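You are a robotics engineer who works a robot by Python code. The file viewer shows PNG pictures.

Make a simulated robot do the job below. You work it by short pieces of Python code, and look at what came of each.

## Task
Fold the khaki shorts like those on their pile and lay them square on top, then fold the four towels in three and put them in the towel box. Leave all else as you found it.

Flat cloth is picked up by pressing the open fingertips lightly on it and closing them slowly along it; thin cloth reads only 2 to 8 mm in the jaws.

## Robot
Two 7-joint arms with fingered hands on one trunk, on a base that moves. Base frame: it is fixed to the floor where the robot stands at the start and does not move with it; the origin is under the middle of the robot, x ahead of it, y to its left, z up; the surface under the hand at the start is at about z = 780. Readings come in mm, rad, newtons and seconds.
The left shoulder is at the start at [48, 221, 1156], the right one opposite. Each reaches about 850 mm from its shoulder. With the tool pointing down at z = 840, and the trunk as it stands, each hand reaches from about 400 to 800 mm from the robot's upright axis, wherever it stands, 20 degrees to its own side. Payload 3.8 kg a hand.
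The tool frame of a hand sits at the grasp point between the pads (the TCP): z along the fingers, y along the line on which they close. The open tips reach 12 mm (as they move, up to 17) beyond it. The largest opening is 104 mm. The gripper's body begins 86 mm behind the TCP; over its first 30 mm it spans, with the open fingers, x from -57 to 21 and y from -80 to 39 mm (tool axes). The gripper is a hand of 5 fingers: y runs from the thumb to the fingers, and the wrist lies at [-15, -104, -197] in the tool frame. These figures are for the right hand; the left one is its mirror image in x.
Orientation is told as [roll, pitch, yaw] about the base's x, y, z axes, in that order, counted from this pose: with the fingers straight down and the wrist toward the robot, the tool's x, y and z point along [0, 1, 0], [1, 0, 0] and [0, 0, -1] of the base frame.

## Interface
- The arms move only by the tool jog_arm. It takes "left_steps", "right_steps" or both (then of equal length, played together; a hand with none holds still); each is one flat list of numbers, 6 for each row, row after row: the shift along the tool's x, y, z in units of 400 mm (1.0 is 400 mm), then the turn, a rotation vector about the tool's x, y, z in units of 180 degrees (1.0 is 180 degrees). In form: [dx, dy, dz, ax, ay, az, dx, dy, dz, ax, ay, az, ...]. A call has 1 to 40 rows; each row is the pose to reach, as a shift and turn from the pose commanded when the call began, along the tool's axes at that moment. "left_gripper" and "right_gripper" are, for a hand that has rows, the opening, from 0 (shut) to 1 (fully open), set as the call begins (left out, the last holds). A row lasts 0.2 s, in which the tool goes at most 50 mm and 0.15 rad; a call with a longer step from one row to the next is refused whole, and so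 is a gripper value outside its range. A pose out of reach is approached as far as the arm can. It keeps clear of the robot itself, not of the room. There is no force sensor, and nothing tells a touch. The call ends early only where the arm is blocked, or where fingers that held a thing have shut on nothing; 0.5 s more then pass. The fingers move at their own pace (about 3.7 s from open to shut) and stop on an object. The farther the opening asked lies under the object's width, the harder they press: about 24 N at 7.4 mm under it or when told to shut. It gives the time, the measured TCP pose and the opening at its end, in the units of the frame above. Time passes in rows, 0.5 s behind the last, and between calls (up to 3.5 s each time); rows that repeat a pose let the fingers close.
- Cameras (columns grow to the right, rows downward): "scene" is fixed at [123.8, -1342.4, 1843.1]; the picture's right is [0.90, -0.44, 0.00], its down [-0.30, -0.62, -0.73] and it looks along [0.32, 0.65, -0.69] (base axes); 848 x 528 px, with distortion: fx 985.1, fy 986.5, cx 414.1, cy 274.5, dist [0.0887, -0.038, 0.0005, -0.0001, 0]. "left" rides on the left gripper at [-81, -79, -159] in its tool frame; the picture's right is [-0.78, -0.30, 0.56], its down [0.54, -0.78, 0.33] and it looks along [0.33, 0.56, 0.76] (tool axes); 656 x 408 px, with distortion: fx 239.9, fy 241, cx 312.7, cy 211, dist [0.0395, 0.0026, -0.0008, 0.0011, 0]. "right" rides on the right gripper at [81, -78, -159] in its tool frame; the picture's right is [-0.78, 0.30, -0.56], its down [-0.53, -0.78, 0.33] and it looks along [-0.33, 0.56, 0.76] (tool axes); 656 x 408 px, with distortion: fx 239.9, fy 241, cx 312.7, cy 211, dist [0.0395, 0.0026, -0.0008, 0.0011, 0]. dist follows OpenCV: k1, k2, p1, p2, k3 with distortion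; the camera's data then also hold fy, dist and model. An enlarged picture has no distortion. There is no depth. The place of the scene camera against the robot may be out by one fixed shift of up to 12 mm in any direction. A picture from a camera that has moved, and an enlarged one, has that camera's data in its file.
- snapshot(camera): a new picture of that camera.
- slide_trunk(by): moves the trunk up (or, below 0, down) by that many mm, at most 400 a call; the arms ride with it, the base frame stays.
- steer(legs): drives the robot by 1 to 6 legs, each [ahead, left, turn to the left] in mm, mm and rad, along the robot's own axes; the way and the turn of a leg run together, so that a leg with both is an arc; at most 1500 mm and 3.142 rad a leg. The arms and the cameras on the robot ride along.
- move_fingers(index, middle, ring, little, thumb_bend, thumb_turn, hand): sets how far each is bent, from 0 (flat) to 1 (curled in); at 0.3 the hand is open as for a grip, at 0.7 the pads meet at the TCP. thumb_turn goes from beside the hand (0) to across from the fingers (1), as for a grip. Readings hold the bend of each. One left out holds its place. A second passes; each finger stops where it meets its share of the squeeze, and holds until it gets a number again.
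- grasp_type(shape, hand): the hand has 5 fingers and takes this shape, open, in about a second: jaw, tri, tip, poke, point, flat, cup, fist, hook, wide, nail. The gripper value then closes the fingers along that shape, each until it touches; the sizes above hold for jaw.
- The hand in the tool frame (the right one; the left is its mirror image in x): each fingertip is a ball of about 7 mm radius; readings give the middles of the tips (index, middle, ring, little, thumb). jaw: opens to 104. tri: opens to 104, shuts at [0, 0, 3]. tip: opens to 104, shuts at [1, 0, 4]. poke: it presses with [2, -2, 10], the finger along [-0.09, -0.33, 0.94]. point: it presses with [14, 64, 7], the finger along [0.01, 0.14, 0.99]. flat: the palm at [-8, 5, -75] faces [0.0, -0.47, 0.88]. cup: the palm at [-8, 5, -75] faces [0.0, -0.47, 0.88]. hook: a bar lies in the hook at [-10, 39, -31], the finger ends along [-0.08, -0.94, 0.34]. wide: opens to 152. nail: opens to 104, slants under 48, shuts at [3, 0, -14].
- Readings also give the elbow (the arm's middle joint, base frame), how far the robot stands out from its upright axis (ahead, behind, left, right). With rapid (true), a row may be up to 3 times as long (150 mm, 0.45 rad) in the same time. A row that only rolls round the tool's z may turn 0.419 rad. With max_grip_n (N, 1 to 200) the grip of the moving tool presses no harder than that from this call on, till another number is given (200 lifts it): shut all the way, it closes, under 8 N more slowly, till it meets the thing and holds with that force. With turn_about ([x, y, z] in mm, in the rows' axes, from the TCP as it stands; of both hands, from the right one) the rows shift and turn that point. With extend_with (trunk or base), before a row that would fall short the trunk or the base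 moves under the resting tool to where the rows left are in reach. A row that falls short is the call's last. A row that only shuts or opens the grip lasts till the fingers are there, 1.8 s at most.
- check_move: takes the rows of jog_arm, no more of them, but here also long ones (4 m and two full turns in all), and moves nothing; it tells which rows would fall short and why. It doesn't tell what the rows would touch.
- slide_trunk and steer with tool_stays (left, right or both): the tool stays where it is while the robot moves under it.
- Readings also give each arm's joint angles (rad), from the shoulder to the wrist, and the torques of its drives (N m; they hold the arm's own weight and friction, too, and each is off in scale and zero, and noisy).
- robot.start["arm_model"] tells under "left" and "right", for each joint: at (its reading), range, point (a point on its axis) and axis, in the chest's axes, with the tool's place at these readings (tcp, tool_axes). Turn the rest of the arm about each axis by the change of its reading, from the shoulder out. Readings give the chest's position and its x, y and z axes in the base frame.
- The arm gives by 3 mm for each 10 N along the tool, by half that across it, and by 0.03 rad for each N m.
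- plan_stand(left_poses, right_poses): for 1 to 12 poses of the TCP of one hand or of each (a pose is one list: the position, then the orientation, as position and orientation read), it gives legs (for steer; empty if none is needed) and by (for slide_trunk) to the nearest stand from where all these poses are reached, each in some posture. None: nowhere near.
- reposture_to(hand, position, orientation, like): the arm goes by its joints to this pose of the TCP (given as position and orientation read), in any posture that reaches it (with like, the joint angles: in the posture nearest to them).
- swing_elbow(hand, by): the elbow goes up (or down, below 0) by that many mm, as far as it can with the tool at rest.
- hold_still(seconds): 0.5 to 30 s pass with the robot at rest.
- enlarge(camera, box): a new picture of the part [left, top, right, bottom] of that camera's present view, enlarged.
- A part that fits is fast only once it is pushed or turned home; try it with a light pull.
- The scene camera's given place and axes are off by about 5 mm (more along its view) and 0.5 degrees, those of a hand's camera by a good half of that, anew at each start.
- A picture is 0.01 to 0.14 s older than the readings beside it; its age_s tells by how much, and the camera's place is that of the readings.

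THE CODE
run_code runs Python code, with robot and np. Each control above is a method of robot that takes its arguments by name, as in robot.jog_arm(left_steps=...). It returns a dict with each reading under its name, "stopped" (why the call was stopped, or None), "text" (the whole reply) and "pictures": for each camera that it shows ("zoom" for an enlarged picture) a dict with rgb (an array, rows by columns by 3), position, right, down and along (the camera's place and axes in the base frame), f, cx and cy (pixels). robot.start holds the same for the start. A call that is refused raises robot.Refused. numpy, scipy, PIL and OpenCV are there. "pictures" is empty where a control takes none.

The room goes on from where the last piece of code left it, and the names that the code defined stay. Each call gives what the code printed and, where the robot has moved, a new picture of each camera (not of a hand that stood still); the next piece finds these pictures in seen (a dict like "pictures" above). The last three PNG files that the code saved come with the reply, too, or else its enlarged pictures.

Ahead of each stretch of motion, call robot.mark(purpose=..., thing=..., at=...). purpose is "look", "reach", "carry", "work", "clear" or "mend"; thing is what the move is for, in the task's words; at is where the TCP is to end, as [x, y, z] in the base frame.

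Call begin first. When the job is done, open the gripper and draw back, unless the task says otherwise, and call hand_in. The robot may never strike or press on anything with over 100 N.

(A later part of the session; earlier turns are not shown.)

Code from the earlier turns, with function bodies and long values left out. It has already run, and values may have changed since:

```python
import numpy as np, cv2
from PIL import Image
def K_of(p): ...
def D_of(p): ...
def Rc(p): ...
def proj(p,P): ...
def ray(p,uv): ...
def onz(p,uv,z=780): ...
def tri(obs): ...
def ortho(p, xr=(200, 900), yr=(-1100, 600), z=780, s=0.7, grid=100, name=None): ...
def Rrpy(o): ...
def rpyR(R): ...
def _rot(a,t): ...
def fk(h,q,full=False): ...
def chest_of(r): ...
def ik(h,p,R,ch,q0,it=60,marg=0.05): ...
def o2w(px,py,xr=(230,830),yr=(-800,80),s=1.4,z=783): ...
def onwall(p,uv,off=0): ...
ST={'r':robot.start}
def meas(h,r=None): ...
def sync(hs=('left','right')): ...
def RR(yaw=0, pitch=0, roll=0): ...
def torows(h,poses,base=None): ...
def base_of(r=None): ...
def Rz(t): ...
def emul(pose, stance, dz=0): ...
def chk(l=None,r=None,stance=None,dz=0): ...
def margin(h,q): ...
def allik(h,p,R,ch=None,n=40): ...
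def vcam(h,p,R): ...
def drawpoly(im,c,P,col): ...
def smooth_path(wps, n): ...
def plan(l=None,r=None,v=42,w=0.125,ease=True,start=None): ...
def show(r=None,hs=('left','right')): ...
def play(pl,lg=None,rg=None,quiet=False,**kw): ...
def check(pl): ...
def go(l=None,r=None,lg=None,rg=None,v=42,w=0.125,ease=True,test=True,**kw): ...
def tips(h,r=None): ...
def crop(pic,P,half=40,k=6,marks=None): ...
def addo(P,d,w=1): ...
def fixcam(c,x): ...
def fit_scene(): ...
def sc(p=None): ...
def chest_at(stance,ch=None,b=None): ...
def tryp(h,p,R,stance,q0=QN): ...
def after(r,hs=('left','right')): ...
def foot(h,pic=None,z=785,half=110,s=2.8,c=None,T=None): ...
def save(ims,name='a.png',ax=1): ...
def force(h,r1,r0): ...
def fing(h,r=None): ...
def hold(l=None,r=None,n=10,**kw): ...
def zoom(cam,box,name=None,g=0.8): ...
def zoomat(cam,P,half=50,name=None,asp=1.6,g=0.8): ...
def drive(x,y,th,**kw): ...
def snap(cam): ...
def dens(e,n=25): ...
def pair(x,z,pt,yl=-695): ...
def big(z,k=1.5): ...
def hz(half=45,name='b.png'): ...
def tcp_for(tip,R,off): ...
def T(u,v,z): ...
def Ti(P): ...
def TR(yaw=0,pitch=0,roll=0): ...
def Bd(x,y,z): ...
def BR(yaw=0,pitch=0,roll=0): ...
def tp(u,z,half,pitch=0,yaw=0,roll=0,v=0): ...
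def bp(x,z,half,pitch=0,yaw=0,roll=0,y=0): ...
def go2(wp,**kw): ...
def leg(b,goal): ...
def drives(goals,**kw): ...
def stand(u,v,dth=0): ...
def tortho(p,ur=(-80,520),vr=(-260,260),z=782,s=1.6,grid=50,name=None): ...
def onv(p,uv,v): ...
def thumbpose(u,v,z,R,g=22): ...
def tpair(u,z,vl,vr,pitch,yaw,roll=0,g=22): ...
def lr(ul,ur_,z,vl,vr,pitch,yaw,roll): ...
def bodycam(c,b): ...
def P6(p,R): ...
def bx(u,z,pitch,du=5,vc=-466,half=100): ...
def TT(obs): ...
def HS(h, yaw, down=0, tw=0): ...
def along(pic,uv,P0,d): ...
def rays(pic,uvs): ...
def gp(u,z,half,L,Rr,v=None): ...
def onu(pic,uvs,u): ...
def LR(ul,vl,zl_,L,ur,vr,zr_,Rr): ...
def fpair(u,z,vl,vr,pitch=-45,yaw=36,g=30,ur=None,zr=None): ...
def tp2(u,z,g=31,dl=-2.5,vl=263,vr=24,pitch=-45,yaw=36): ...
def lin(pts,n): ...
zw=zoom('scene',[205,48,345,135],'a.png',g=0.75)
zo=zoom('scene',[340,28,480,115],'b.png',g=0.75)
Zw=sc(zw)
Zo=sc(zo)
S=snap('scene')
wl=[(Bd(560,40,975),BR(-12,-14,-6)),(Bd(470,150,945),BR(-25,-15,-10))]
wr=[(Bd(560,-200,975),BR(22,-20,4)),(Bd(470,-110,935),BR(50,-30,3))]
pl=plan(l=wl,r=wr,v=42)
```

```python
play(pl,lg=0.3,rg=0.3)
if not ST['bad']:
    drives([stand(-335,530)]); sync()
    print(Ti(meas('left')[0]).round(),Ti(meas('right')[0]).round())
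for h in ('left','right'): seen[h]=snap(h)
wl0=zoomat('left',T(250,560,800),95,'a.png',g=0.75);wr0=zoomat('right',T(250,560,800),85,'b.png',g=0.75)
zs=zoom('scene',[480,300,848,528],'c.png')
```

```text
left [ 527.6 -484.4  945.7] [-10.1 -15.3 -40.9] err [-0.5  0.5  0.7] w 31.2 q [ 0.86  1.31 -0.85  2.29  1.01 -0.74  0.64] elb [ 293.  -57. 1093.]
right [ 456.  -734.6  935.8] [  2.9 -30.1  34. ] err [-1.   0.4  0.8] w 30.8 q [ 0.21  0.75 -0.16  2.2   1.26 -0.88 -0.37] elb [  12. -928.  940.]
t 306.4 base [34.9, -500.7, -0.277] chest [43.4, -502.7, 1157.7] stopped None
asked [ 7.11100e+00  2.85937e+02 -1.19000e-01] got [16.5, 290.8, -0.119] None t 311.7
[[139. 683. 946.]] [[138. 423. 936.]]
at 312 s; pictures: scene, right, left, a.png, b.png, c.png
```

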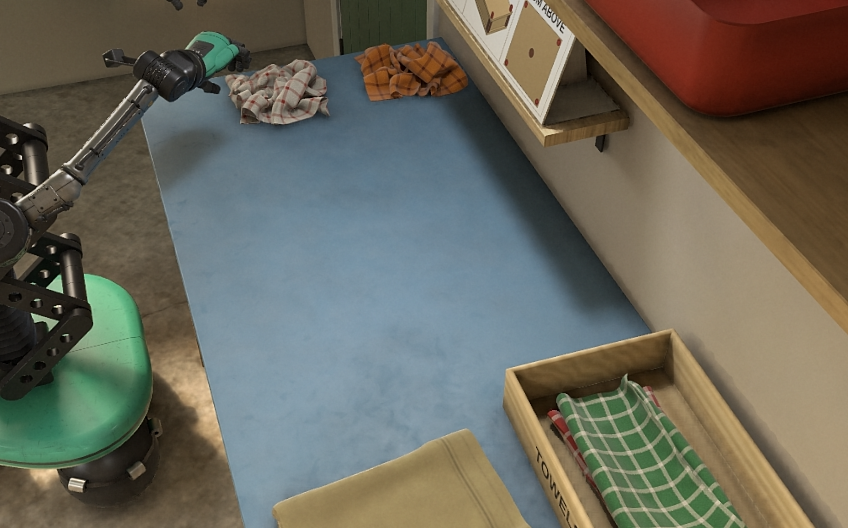

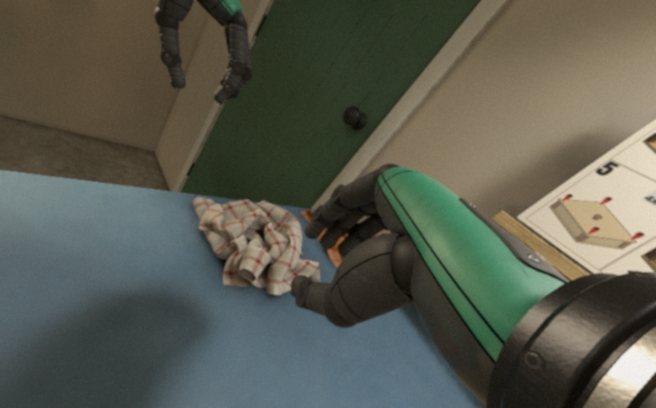

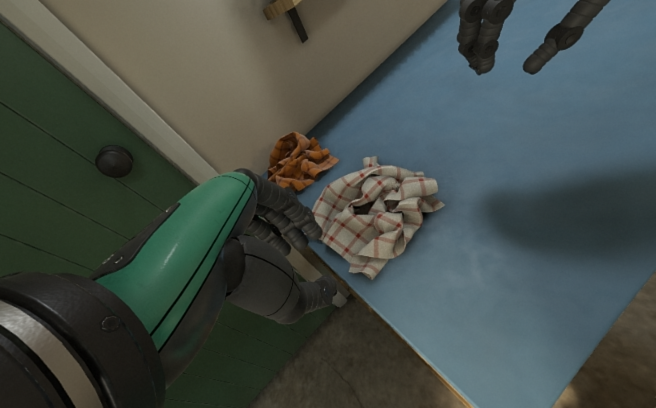

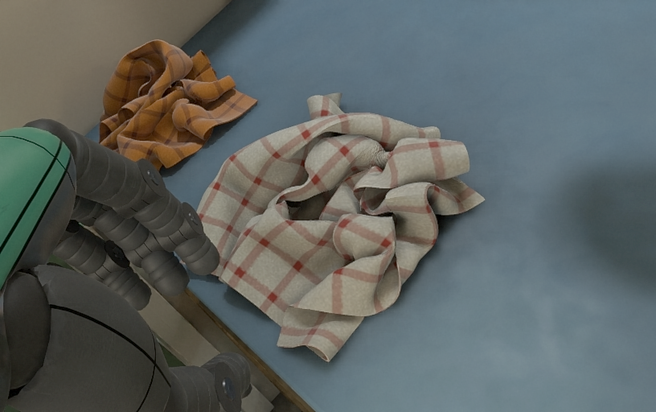

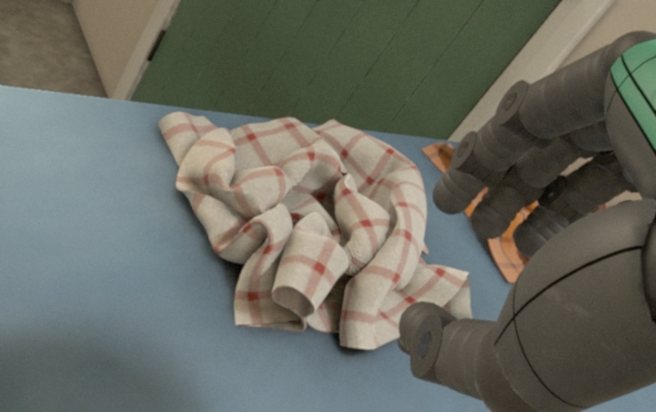

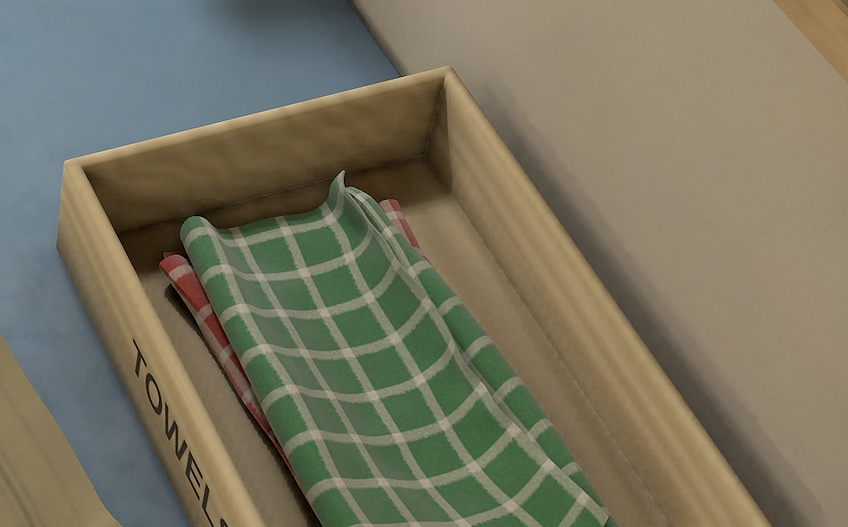

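```python
wl1=zoom('left',[330,185,455,285],None,g=0.7)
Image.fromarray(big(wl1,2) if False else cv2.resize(wl1['g'],None,fx=1.8,fy=1.8,interpolation=cv2.INTER_CUBIC)).save('a.png')
wr1=zoom('right',[180,190,290,300],None,g=0.7)
Image.fromarray(cv2.resize(wr1['g'],None,fx=1.8,fy=1.8,interpolation=cv2.INTER_CUBIC)).save('b.png')
Image.fromarray(tortho(wl0,(130,380),(440,680),795,3.2,25)).save('c.png')
```

```text
at 312 s; pictures: a.png, b.png, c.png
```

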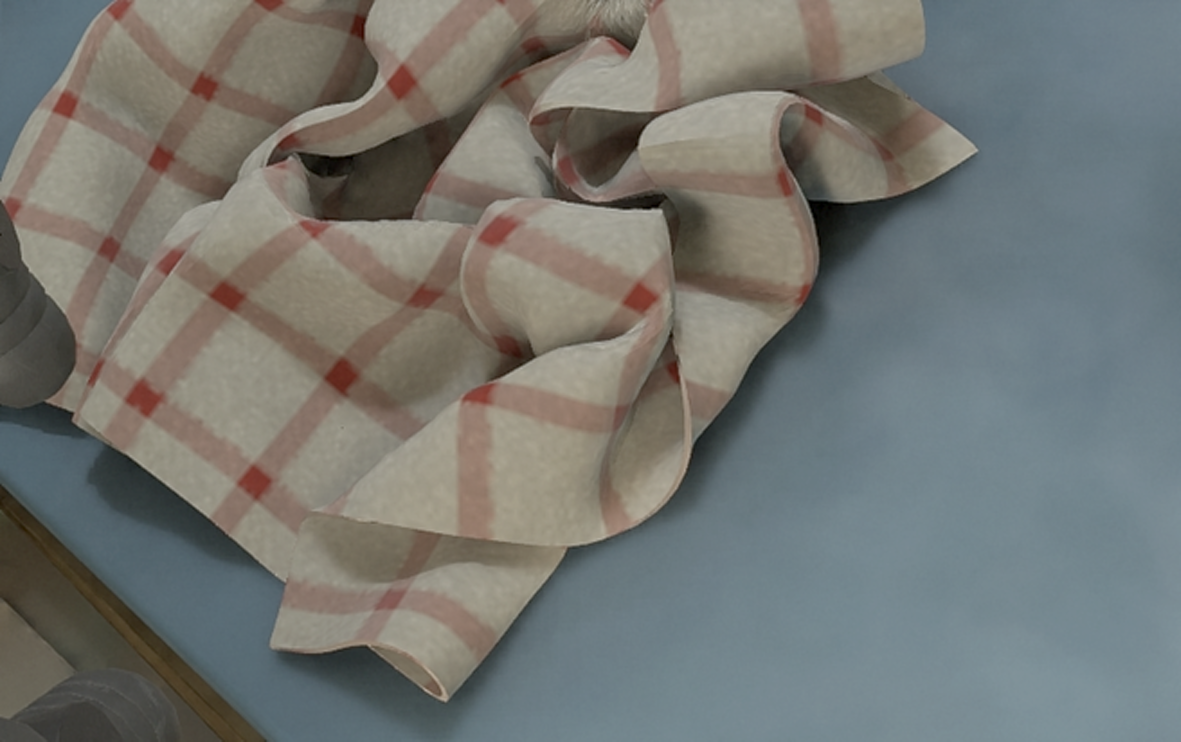

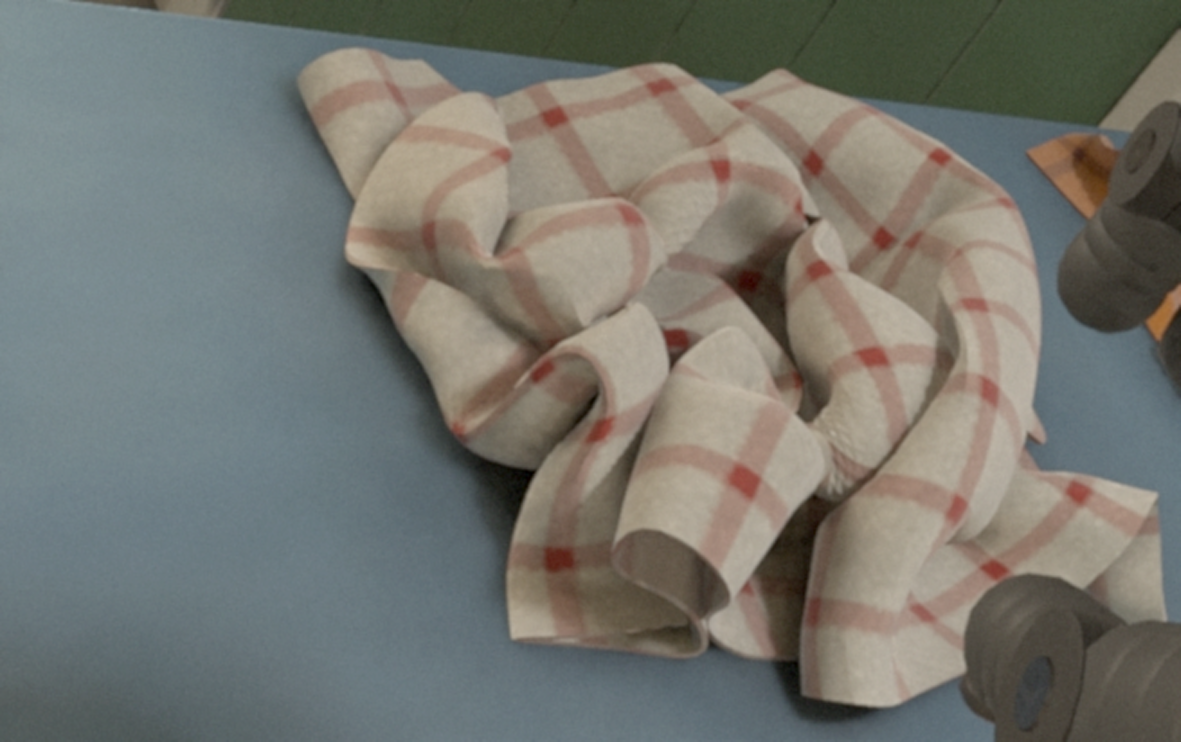

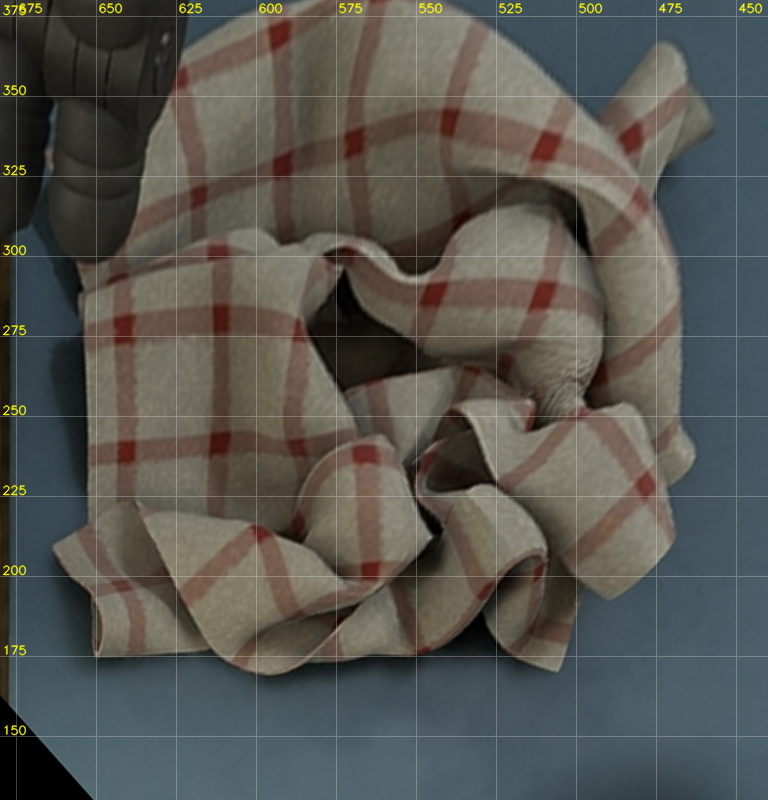

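```python
k=1.8
def s(p): return (p[0]/k,p[1]/k)
P={'W1':[(wl1,s((975,150))),(wr1,s((512,640))),(Zw,(212,459))],
'e1':[(wl1,s((893,190))),(wr1,s((510,560))),(Zw,(216,412))],
'c1':[(wl1,s((880,155))),(wr1,s((558,558))),(Zw,(237,413))],
'c2':[(wl1,s((812,113))),(wr1,s((600,430))),(Zw,(228,322))],
'c3':[(wl1,s((785,180))),(wr1,s((542,373)))],
'c4':[(wl1,s((803,295))),(wr1,s((458,432)))],
'loopnear':[(wl1,s((925,40))),(wr1,s((615,560))),(Zw,(224,362))],
'loopx':[(wr1,s((743,482))),(Zw,(290,325))],
'lowfold':[(wr1,s((705,650))),(Zw,(335,450))],
'W4':[(wl1,s((272,648))),(wr1,s((422,62))),(Zw,(225,160))],
'W4fold':[(wl1,s((445,700))),(wr1,s((300,80))),(Zw,(123,188))],
'flapfold':[(wl1,s((315,510))),(wr1,s((485,95))),(Zw,(270,178))]}
for n,o in P.items(): print(n,TT(o))
```

```text
W1 ([172.1, 498.2, 782.2], [4.7, 4.5, 2.4])
e1 ([177.1, 515.1, 785.9], [4.8, 6.1, 3.3])
c1 ([183.3, 510.7, 788.6], [4.1, 4.2, 2.5])
c2 ([185.4, 522.8, 813.5], [3.5, 4.5, 2.3])
c3 ([181.7, 537.4, 809.6], [4.0, 4.0])
c4 ([178.7, 544.1, 782.7], [4.1, 4.1])
loopnear ([178.9, 497.6, 812.5], [3.9, 7.5, 5.0])
loopx ([198.8, 497.6, 824.8], [2.3, 2.3])
lowfold ([205.3, 483.0, 787.3], [1.9, 1.9])
W4 ([210.2, 662.9, 784.7], [4.4, 5.2, 2.1])
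W4fold ([173.9, 649.0, 788.1], [4.2, 6.2, 3.4])
flapfold ([218.4, 639.0, 792.6], [5.4, 6.5, 1.5])
at 312 s; pictures: none, as the robot has not moved
```

```python
Rw=TR(14,-52,0)
robot.mark(purpose='reach',thing='white towel',at=list(thumbpose(194,531,792,Rw,33)[0]))
go(r=[thumbpose(128,490,850,TR(28,-44,1),33),thumbpose(145,522,805,Rw,33),thumbpose(163,526,794,Rw,33)],v=[36,26,14],rg=0.5)
print(Ti(tips('right')).round())
for h in ('left','right'): seen[h]=snap(h)
P=T(180,525,800)
a=zoomat('left',P,32,g=0.7);b=zoomat('right',P,50,g=0.7)
save([a['g'],b['g']],'b.png')
```

```text
right [519.1 226.2 821.3] [ -0.4 -52.1   7.6] err [ 0.2  0.9 -0.6] w 51.5 q [ 0.01  0.22 -0.61  1.88 -1.24 -0.41  1.33] elb [ 17.  21. 863.]
t 315.9 base [16.5, 290.9, -0.119] chest [20.5, 290.6, 1158.0] stopped None
[[201. 543. 845.]
 [206. 527. 845.]
 [206. 510. 848.]
 [202. 493. 857.]
 [163. 527. 793.]]
at 316 s; pictures: scene, right, b.png
```

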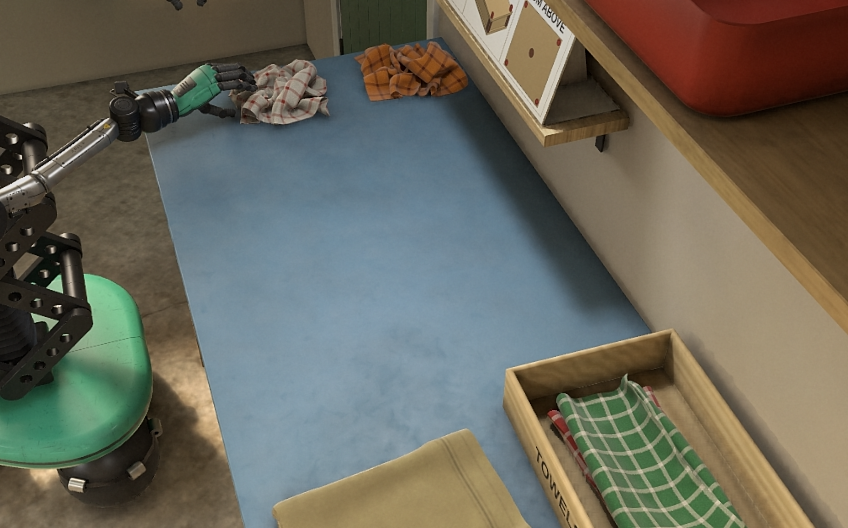

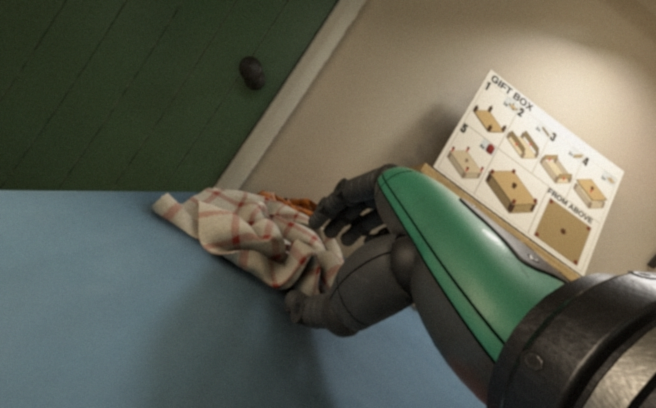

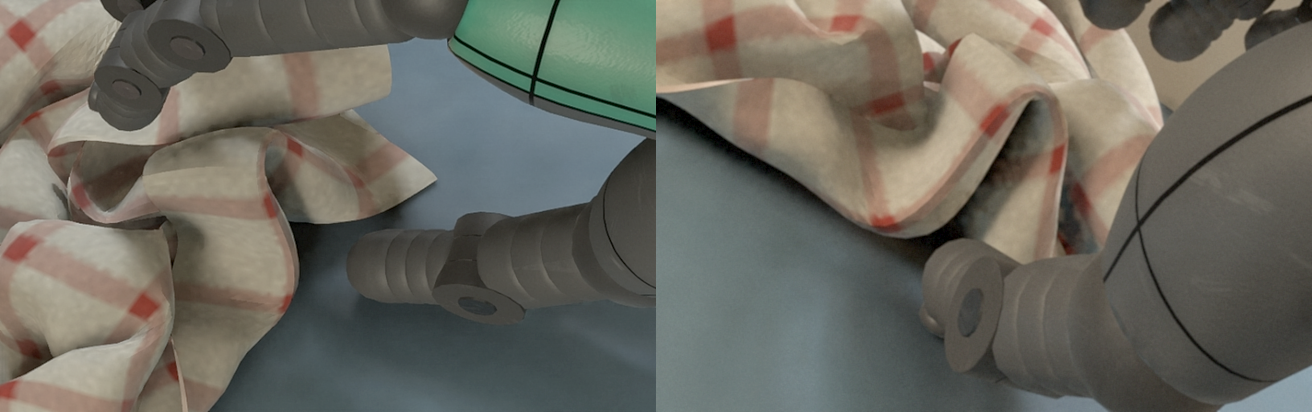

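```python
pts=[(225,236),(270,225),(305,185),(340,130),(378,88),(408,115),(410,170),(402,230),(400,255)]
print(onu(b,pts,179).round())
print(TT([(b,(224,220)),(a,(285,303))]),TT([(b,(338,121)),(a,(270,205))]),TT([(b,(402,158)),(a,(293,145))]))
print(Ti(onz(a,[(437,177),(372,213),(330,222),(300,225)],785)).round())
print(Ti(onz(a,[(385,262)],793)).round())
```

```text
[[179. 539. 784.]
 [179. 533. 791.]
 [179. 532. 801.]
 [179. 532. 814.]
 [179. 531. 825.]
 [179. 523. 824.]
 [179. 517. 815.]
 [179. 511. 804.]
 [179. 509. 800.]]
([183.1, 541.5, 784.5], [1.6, 1.6]) ([184.9, 534.9, 812.7], [2.3, 2.3]) ([190.8, 518.7, 812.4], [2.6, 2.6])
[[176. 499. 785.]
 [181. 514. 785.]
 [188. 520. 785.]
 [193. 524. 785.]]
[[167. 528. 793.]]
at 316 s; pictures: none, as the robot has not moved
```

```python
go(r=[thumbpose(186,528,792.5,Rw,33),thumbpose(201,527,792.5,Rw,33),thumbpose(203,516,792.5,Rw,33),thumbpose(201,503,793,Rw,33)],v=8)
print(Ti(tips('right')).round())
for h in ('left','right'): seen[h]=snap(h)
P=T(195,510,800)
a=zoomat('left',P,34,g=0.7);b=zoomat('right',P,55,g=0.7)
save([a['g'],b['g']],'b.png')
zw2=zoom('scene',[215,70,315,135],'a.png',g=0.75)
```

```text
right [553.8 199.1 820.6] [ -0.4 -52.1   7.7] err [-0.2  1.2 -0.3] w 51.5 q [ 0.12  0.27 -0.59  1.8  -1.15 -0.38  1.35] elb [ 46.   3. 867.]
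t 318.0 base [16.5, 290.9, -0.119] chest [20.3, 290.5, 1158.2] stopped None
[[239. 520. 844.]
 [244. 504. 844.]
 [244. 487. 847.]
 [240. 471. 857.]
 [200. 504. 792.]]
at 318 s; pictures: scene, right, b.png, a.png
```

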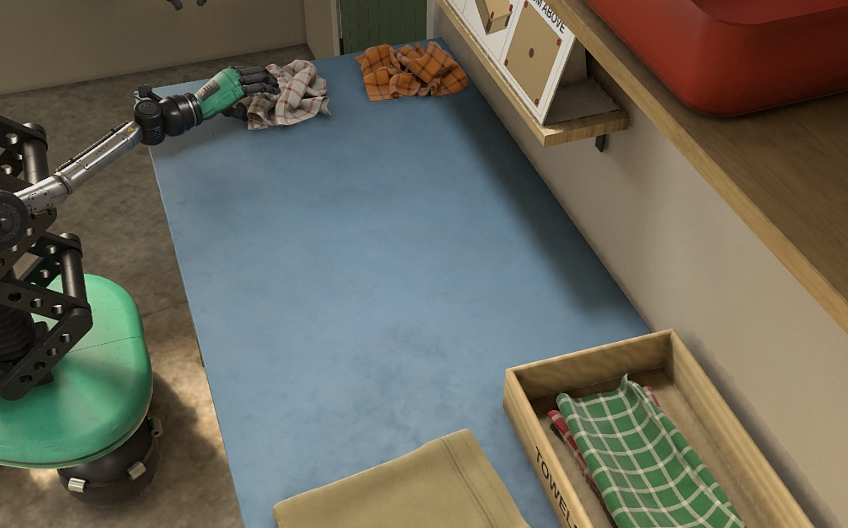

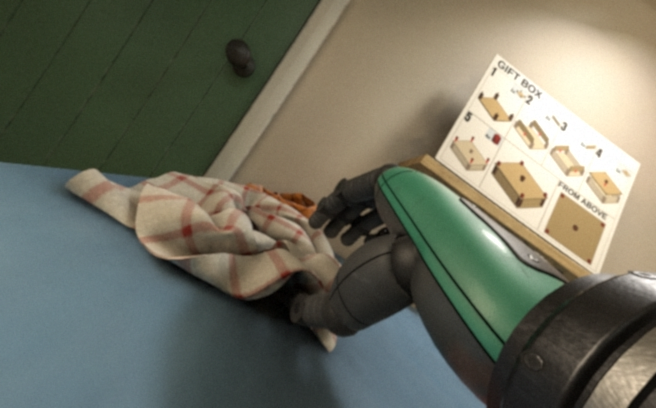

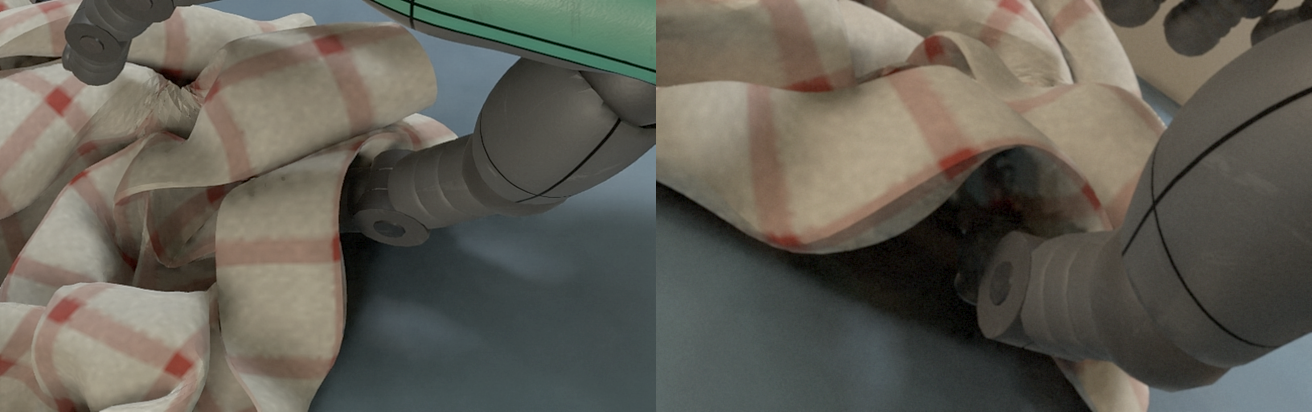

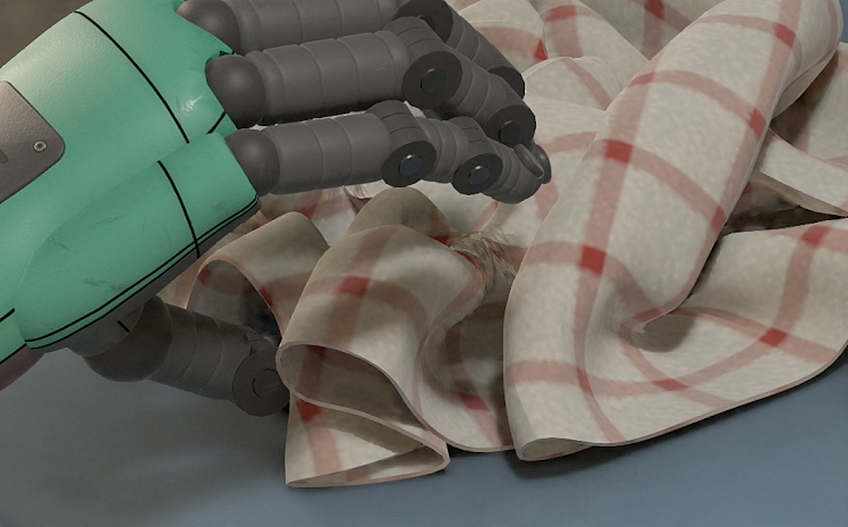

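```python
Rw2=TR(14,-58,0)
go(r=[thumbpose(201,491,800,Rw,33),thumbpose(200,479,816,TR(14,-55,0),33),thumbpose(198,472,832,Rw2,33)],v=8)
print(Ti(tips('right')).round())
for h in ('left','right'): seen[h]=snap(h)
P=T(195,475,828)
a=zoomat('left',P,34,g=0.7);b=zoomat('right',P,55,g=0.7)
save([a['g'],b['g']],'b.png')
zw2=zoom('scene',[215,70,315,135],'a.png',g=0.75)
```

```text
right [544.5 168.4 861.5] [ -0.5 -58.1   7.6] err [ 0.2  1.3 -0.1] w 51.5 q [ 0.04  0.3  -0.49  1.92 -1.28 -0.31  1.47] elb [ 24.  -7. 869.]
t 319.9 base [16.5, 290.9, -0.119] chest [20.4, 290.6, 1157.6] stopped None
[[231. 488. 888.]
 [236. 472. 887.]
 [236. 454. 890.]
 [231. 438. 899.]
 [198. 473. 831.]]
at 320 s; pictures: scene, right, b.png, a.png
```

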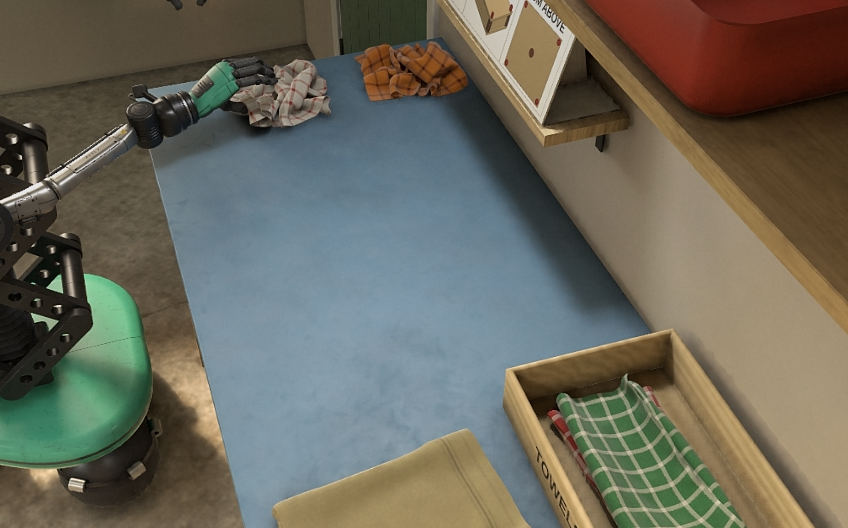

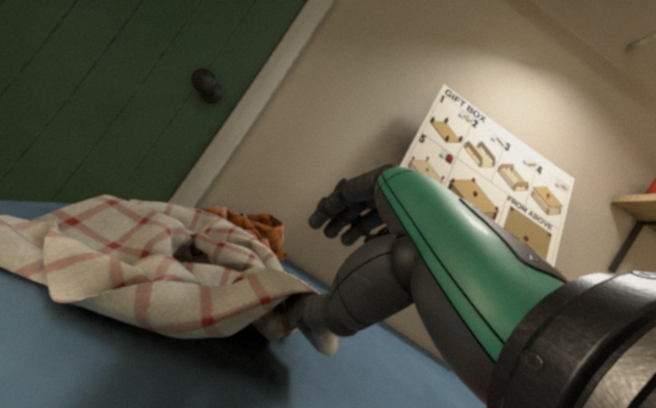

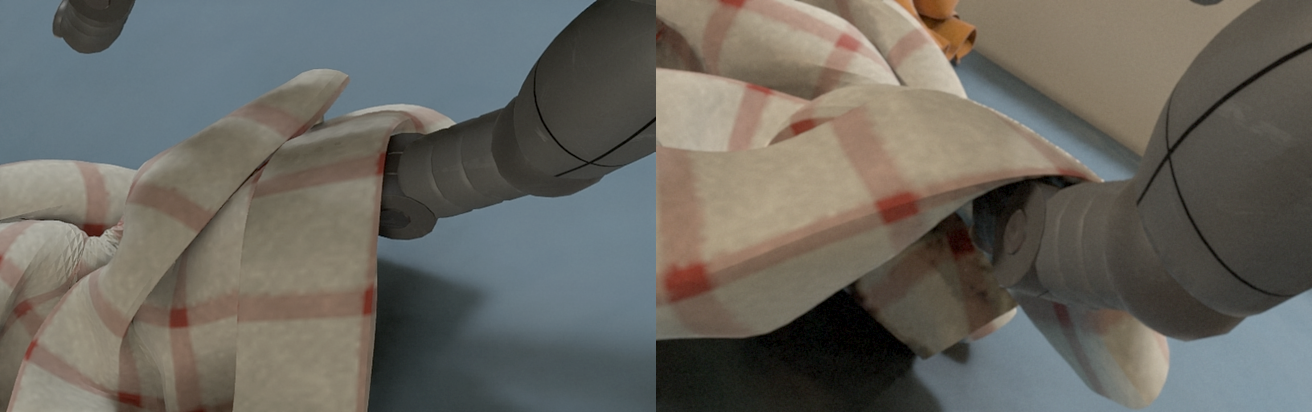

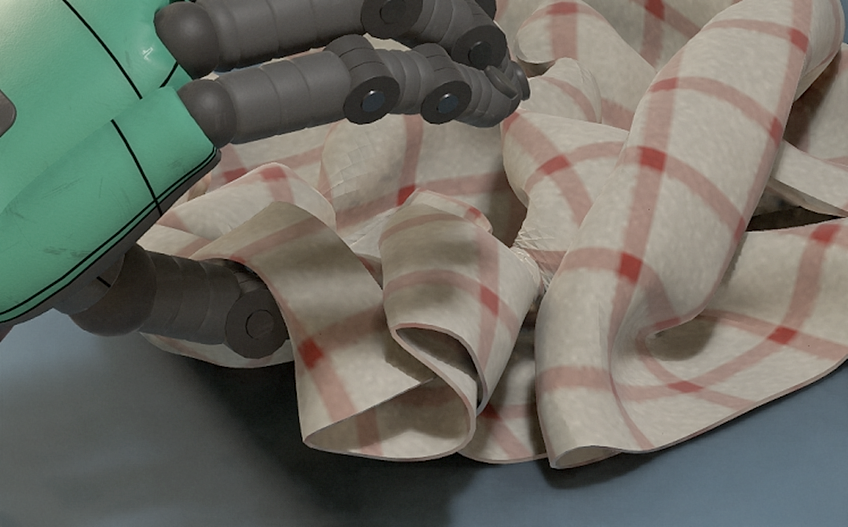

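```python
go(r=[thumbpose(201,446,838,Rw2,33)],v=7)
for h in ('left','right'): seen[h]=snap(h)
P=T(198,450,832)
a=zoomat('left',P,34,g=0.7);b=zoomat('right',P,55,g=0.7)
save([a['g'],b['g']],'b.png')
zw2=zoom('scene',[215,75,315,140],'a.png',g=0.75)
```

```text
right [544.3 141.8 867.4] [ -0.5 -58.1   7.6] err [ 0.1  0.9 -0.2] w 51.5 q [ 0.04  0.37 -0.45  1.95 -1.21 -0.29  1.46] elb [ 21. -26. 874.]
t 321.2 base [16.5, 290.9, -0.119] chest [20.5, 290.4, 1157.6] stopped None
at 321 s; pictures: scene, right, b.png, a.png
```

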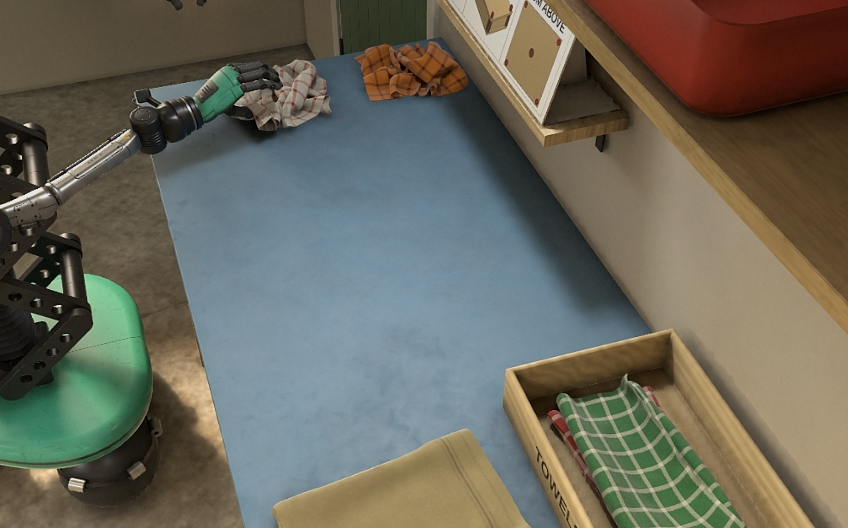

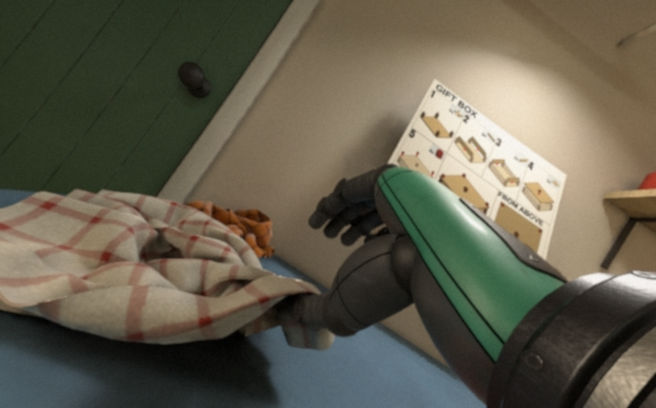

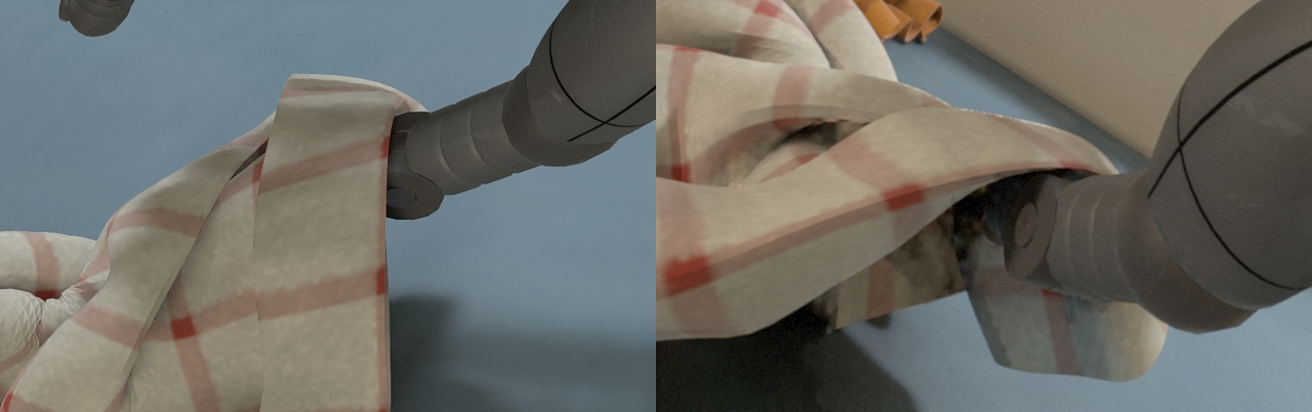

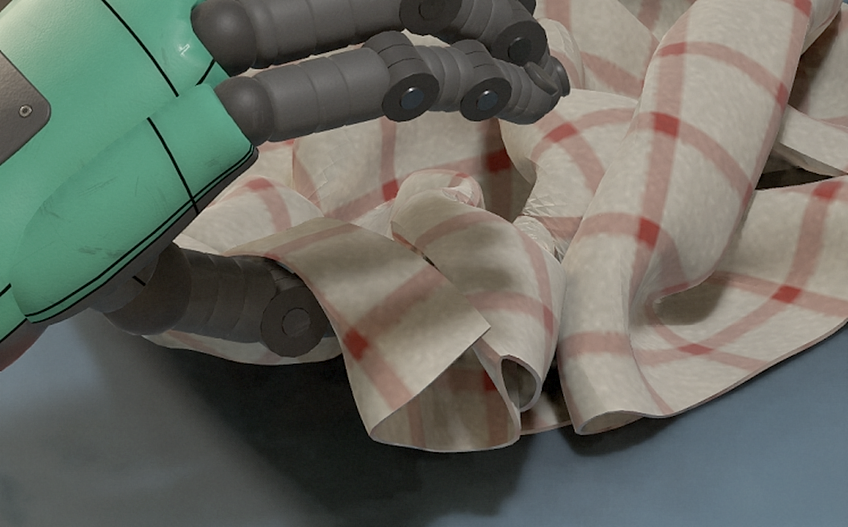

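```python
wl1=zoom('left',[315,140,485,285],None,g=0.7)
Image.fromarray(cv2.resize(wl1['g'],None,fx=1.8,fy=1.8,interpolation=cv2.INTER_CUBIC)).save('a.png')
wr1=zoom('right',[0,170,345,370],None,g=0.7)
Image.fromarray(cv2.resize(wr1['g'],None,fx=1.6,fy=1.6,interpolation=cv2.INTER_CUBIC)).save('b.png')
Image.fromarray(tortho(wl1,(130,380),(400,680),795,3.0,25)).save('c.png')
print(TT([(a,(291,75)),(sc(zw2),(490,328))]))
```

```text
([224.0, 421.8, 841.9], [2.7, 2.7])
at 321 s; pictures: a.png, b.png, c.png
```

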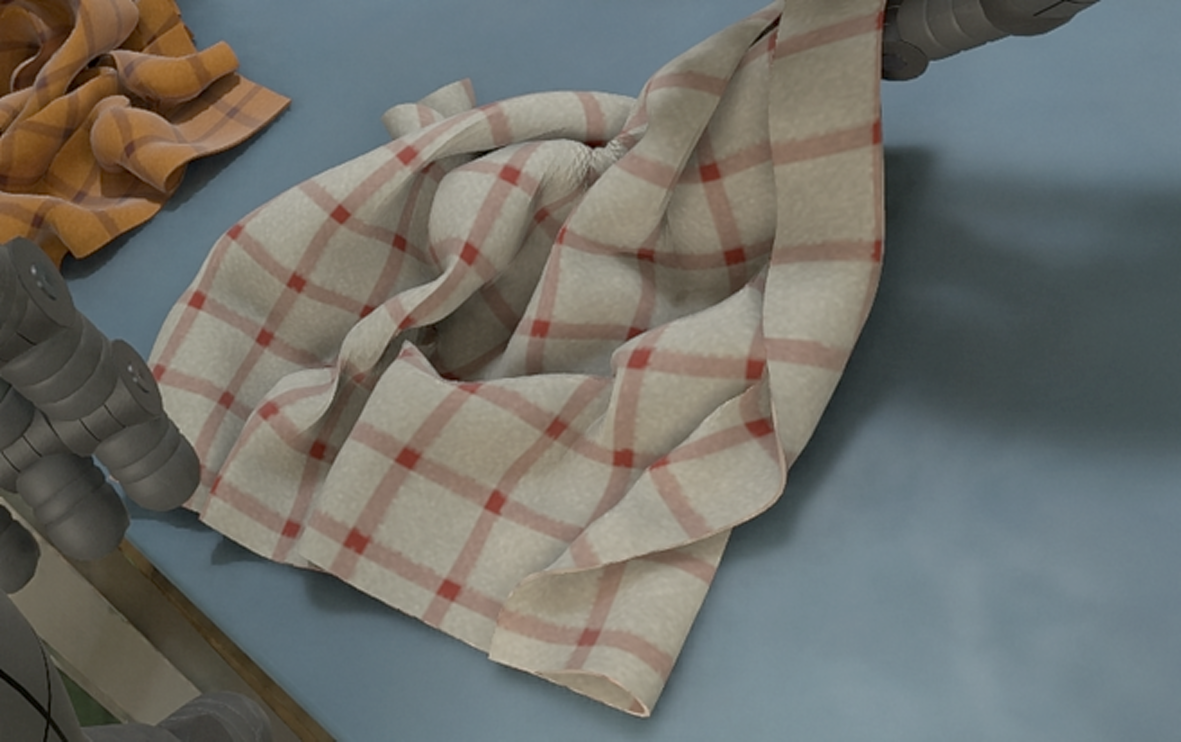

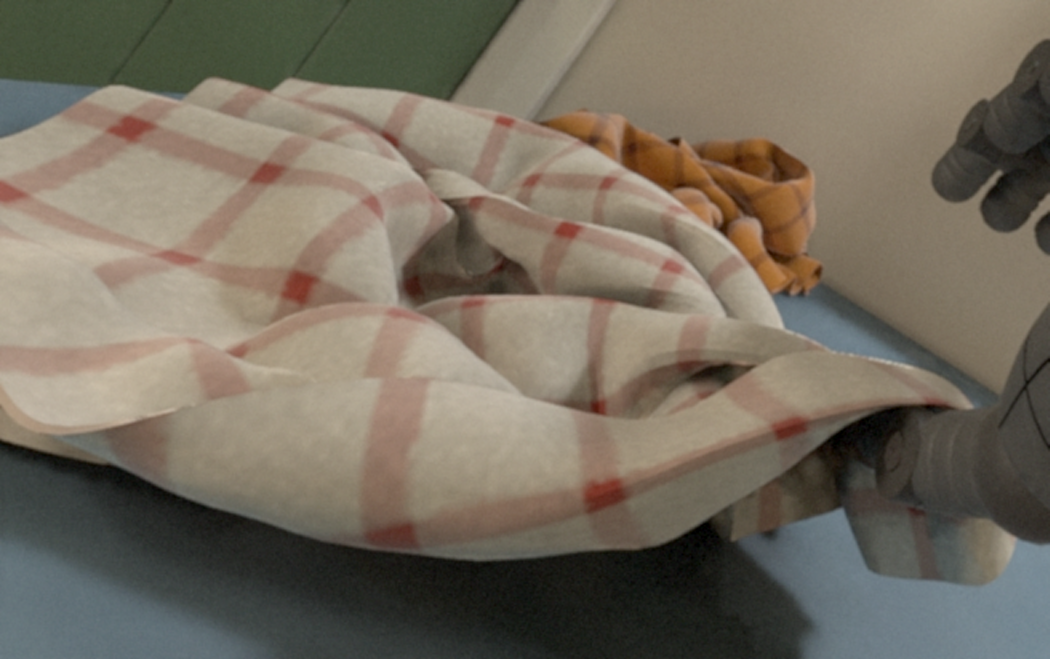

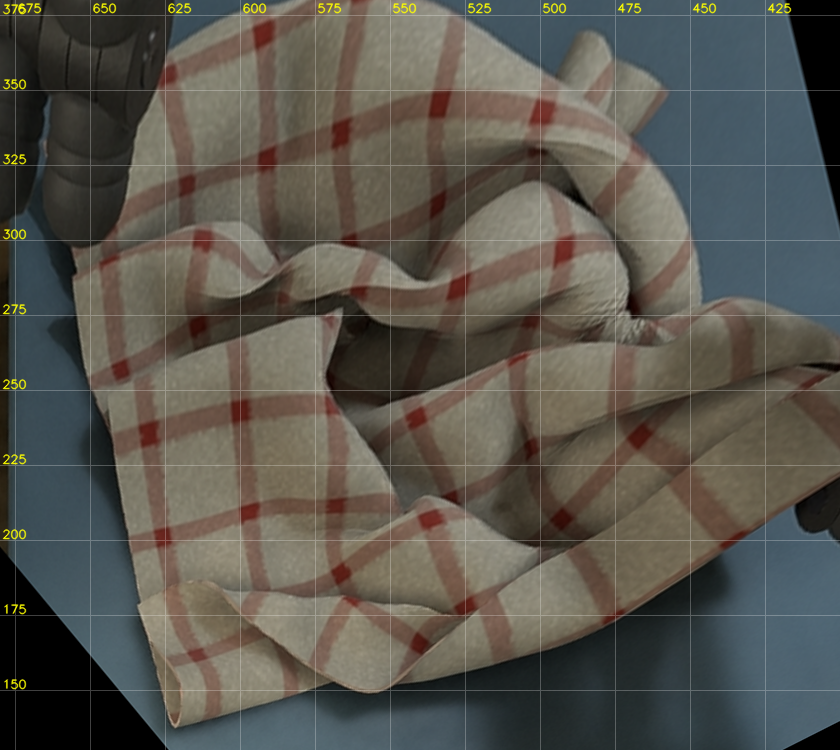

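```python
robot.mark(purpose='reach',thing='white towel',at=list(T(172,608,800)))
wr=[thumbpose(192,440,808,TR(16,-54,0),33),thumbpose(160,428,800,TR(22,-50,0),33),(T(128,412,850),TR(38,-36,0))]
wl=[(T(146,665,925),TR(-20,-10,-9)),(T(158,638,890),TR(-12,-4,-7)),(T(170,612,858),TR(-6,0,-5))]
go(l=wl,r=wr,v=[14,16,22],lg=0.5)
for h in ('left','right'): seen[h]=snap(h)
wl1=zoomat('left',T(170,590,790),70,g=0.7);wr1=zoomat('right',T(170,600,795),42,g=0.7)
save([wl1['g'],wr1['g']],'b.png')
zw2=zoom('scene',[205,60,335,145],'a.png',g=0.75)
Image.fromarray(tortho(seen['left'],(110,300),(400,680),790,3.0,25)).save('c.png')
```

```text
left [518.1 308.4 858.7] [ -5.1  -0.2 -13.1] err [-0.2  0.8  0.7] w 50.7 q [ 0.94  0.73 -1.03  2.03  0.57 -1.34  1.02] elb [ 285.  659. 1001.]
right [453.  114.4 849.7] [ -0.1 -36.1  31.3] err [ 0.1  0.5 -0.3] w 51.5 q [ 0.36  1.22 -0.83  2.2  -0.33 -0.23  1.32] elb [  46. -205. 1040.]
t 323.8 base [16.5, 290.9, -0.119] chest [20.4, 290.4, 1157.6] stopped None
at 324 s; pictures: scene, right, left, b.png, a.png, c.png
```

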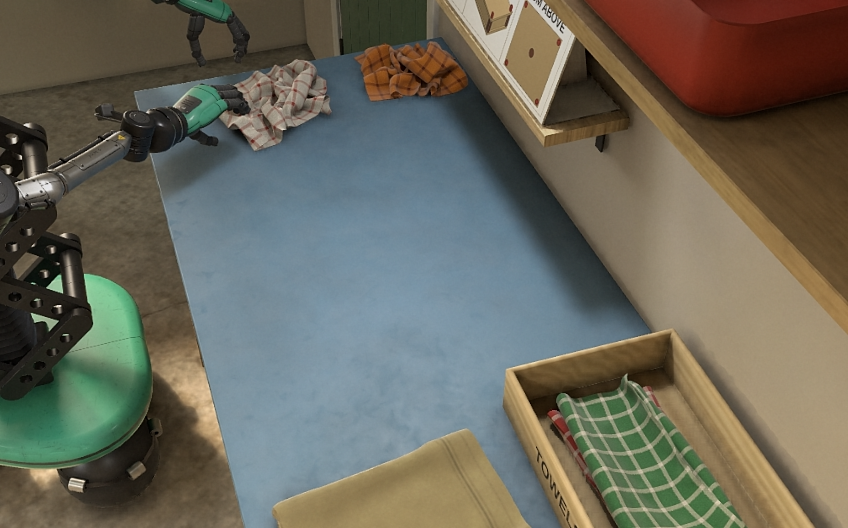

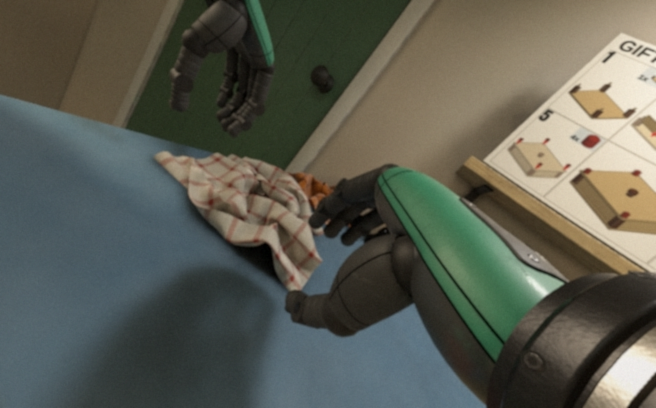

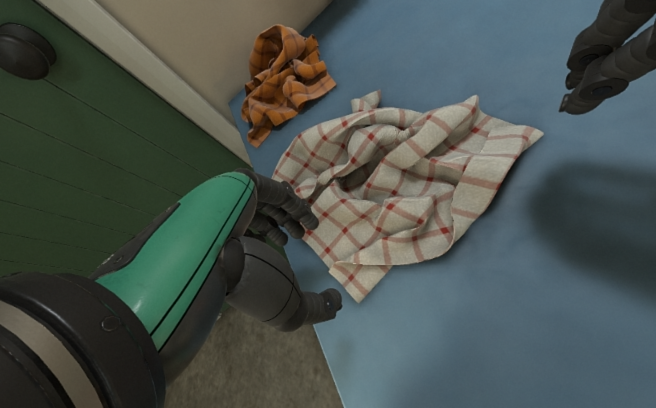

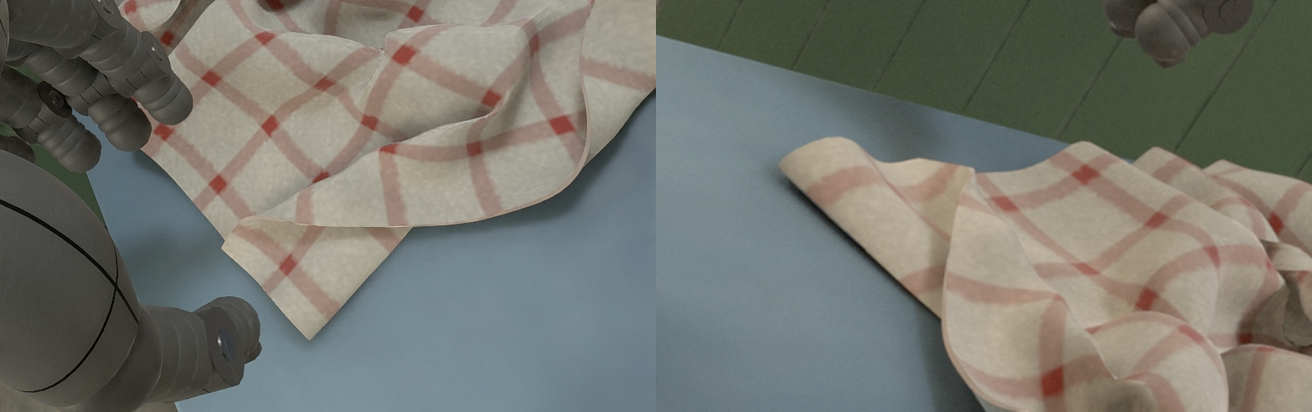

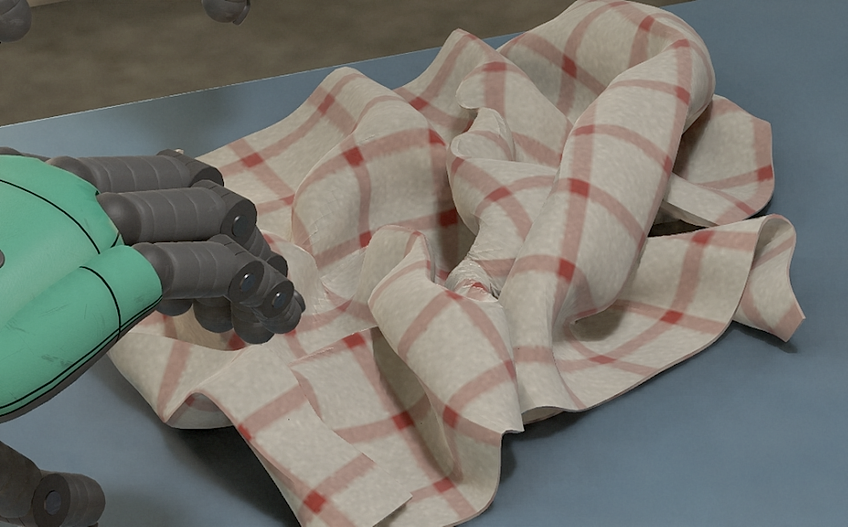

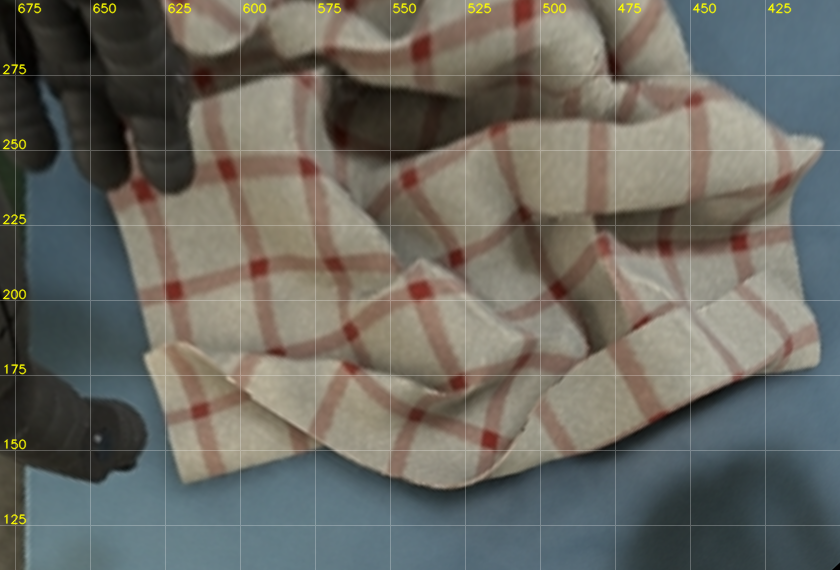

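```python
A1=zoomat('left',T(175,605,790),36,g=0.7);B1=zoomat('right',T(170,605,795),24,g=0.7)
save([A1['g'],B1['g']],'b.png')
print(TT([(wl1,(310,340)),(wr1,(124,163))]),TT([(wl1,(222,245)),(wr1,(285,160))]),TT([(wl1,(245,217)),(wr1,(316,168))]),TT([(wl1,(400,226)),(wr1,(288,268))]),TT([(wl1,(475,148)),(wr1,(396,382))]),TT([(wl1,(385,150)),(wr1,(402,298))]))
```

```text
([137.8, 622.0, 783.4], [2.5, 2.5]) ([181.9, 632.2, 788.3], [0.6, 0.6]) ([181.4, 618.7, 795.3], [2.2, 2.2]) ([150.5, 576.1, 792.1], [2.9, 2.9]) ([160.3, 542.4, 788.2], [2.1, 2.1]) ([173.6, 565.6, 795.3], [2.1, 2.1])
at 324 s; pictures: b.png
```

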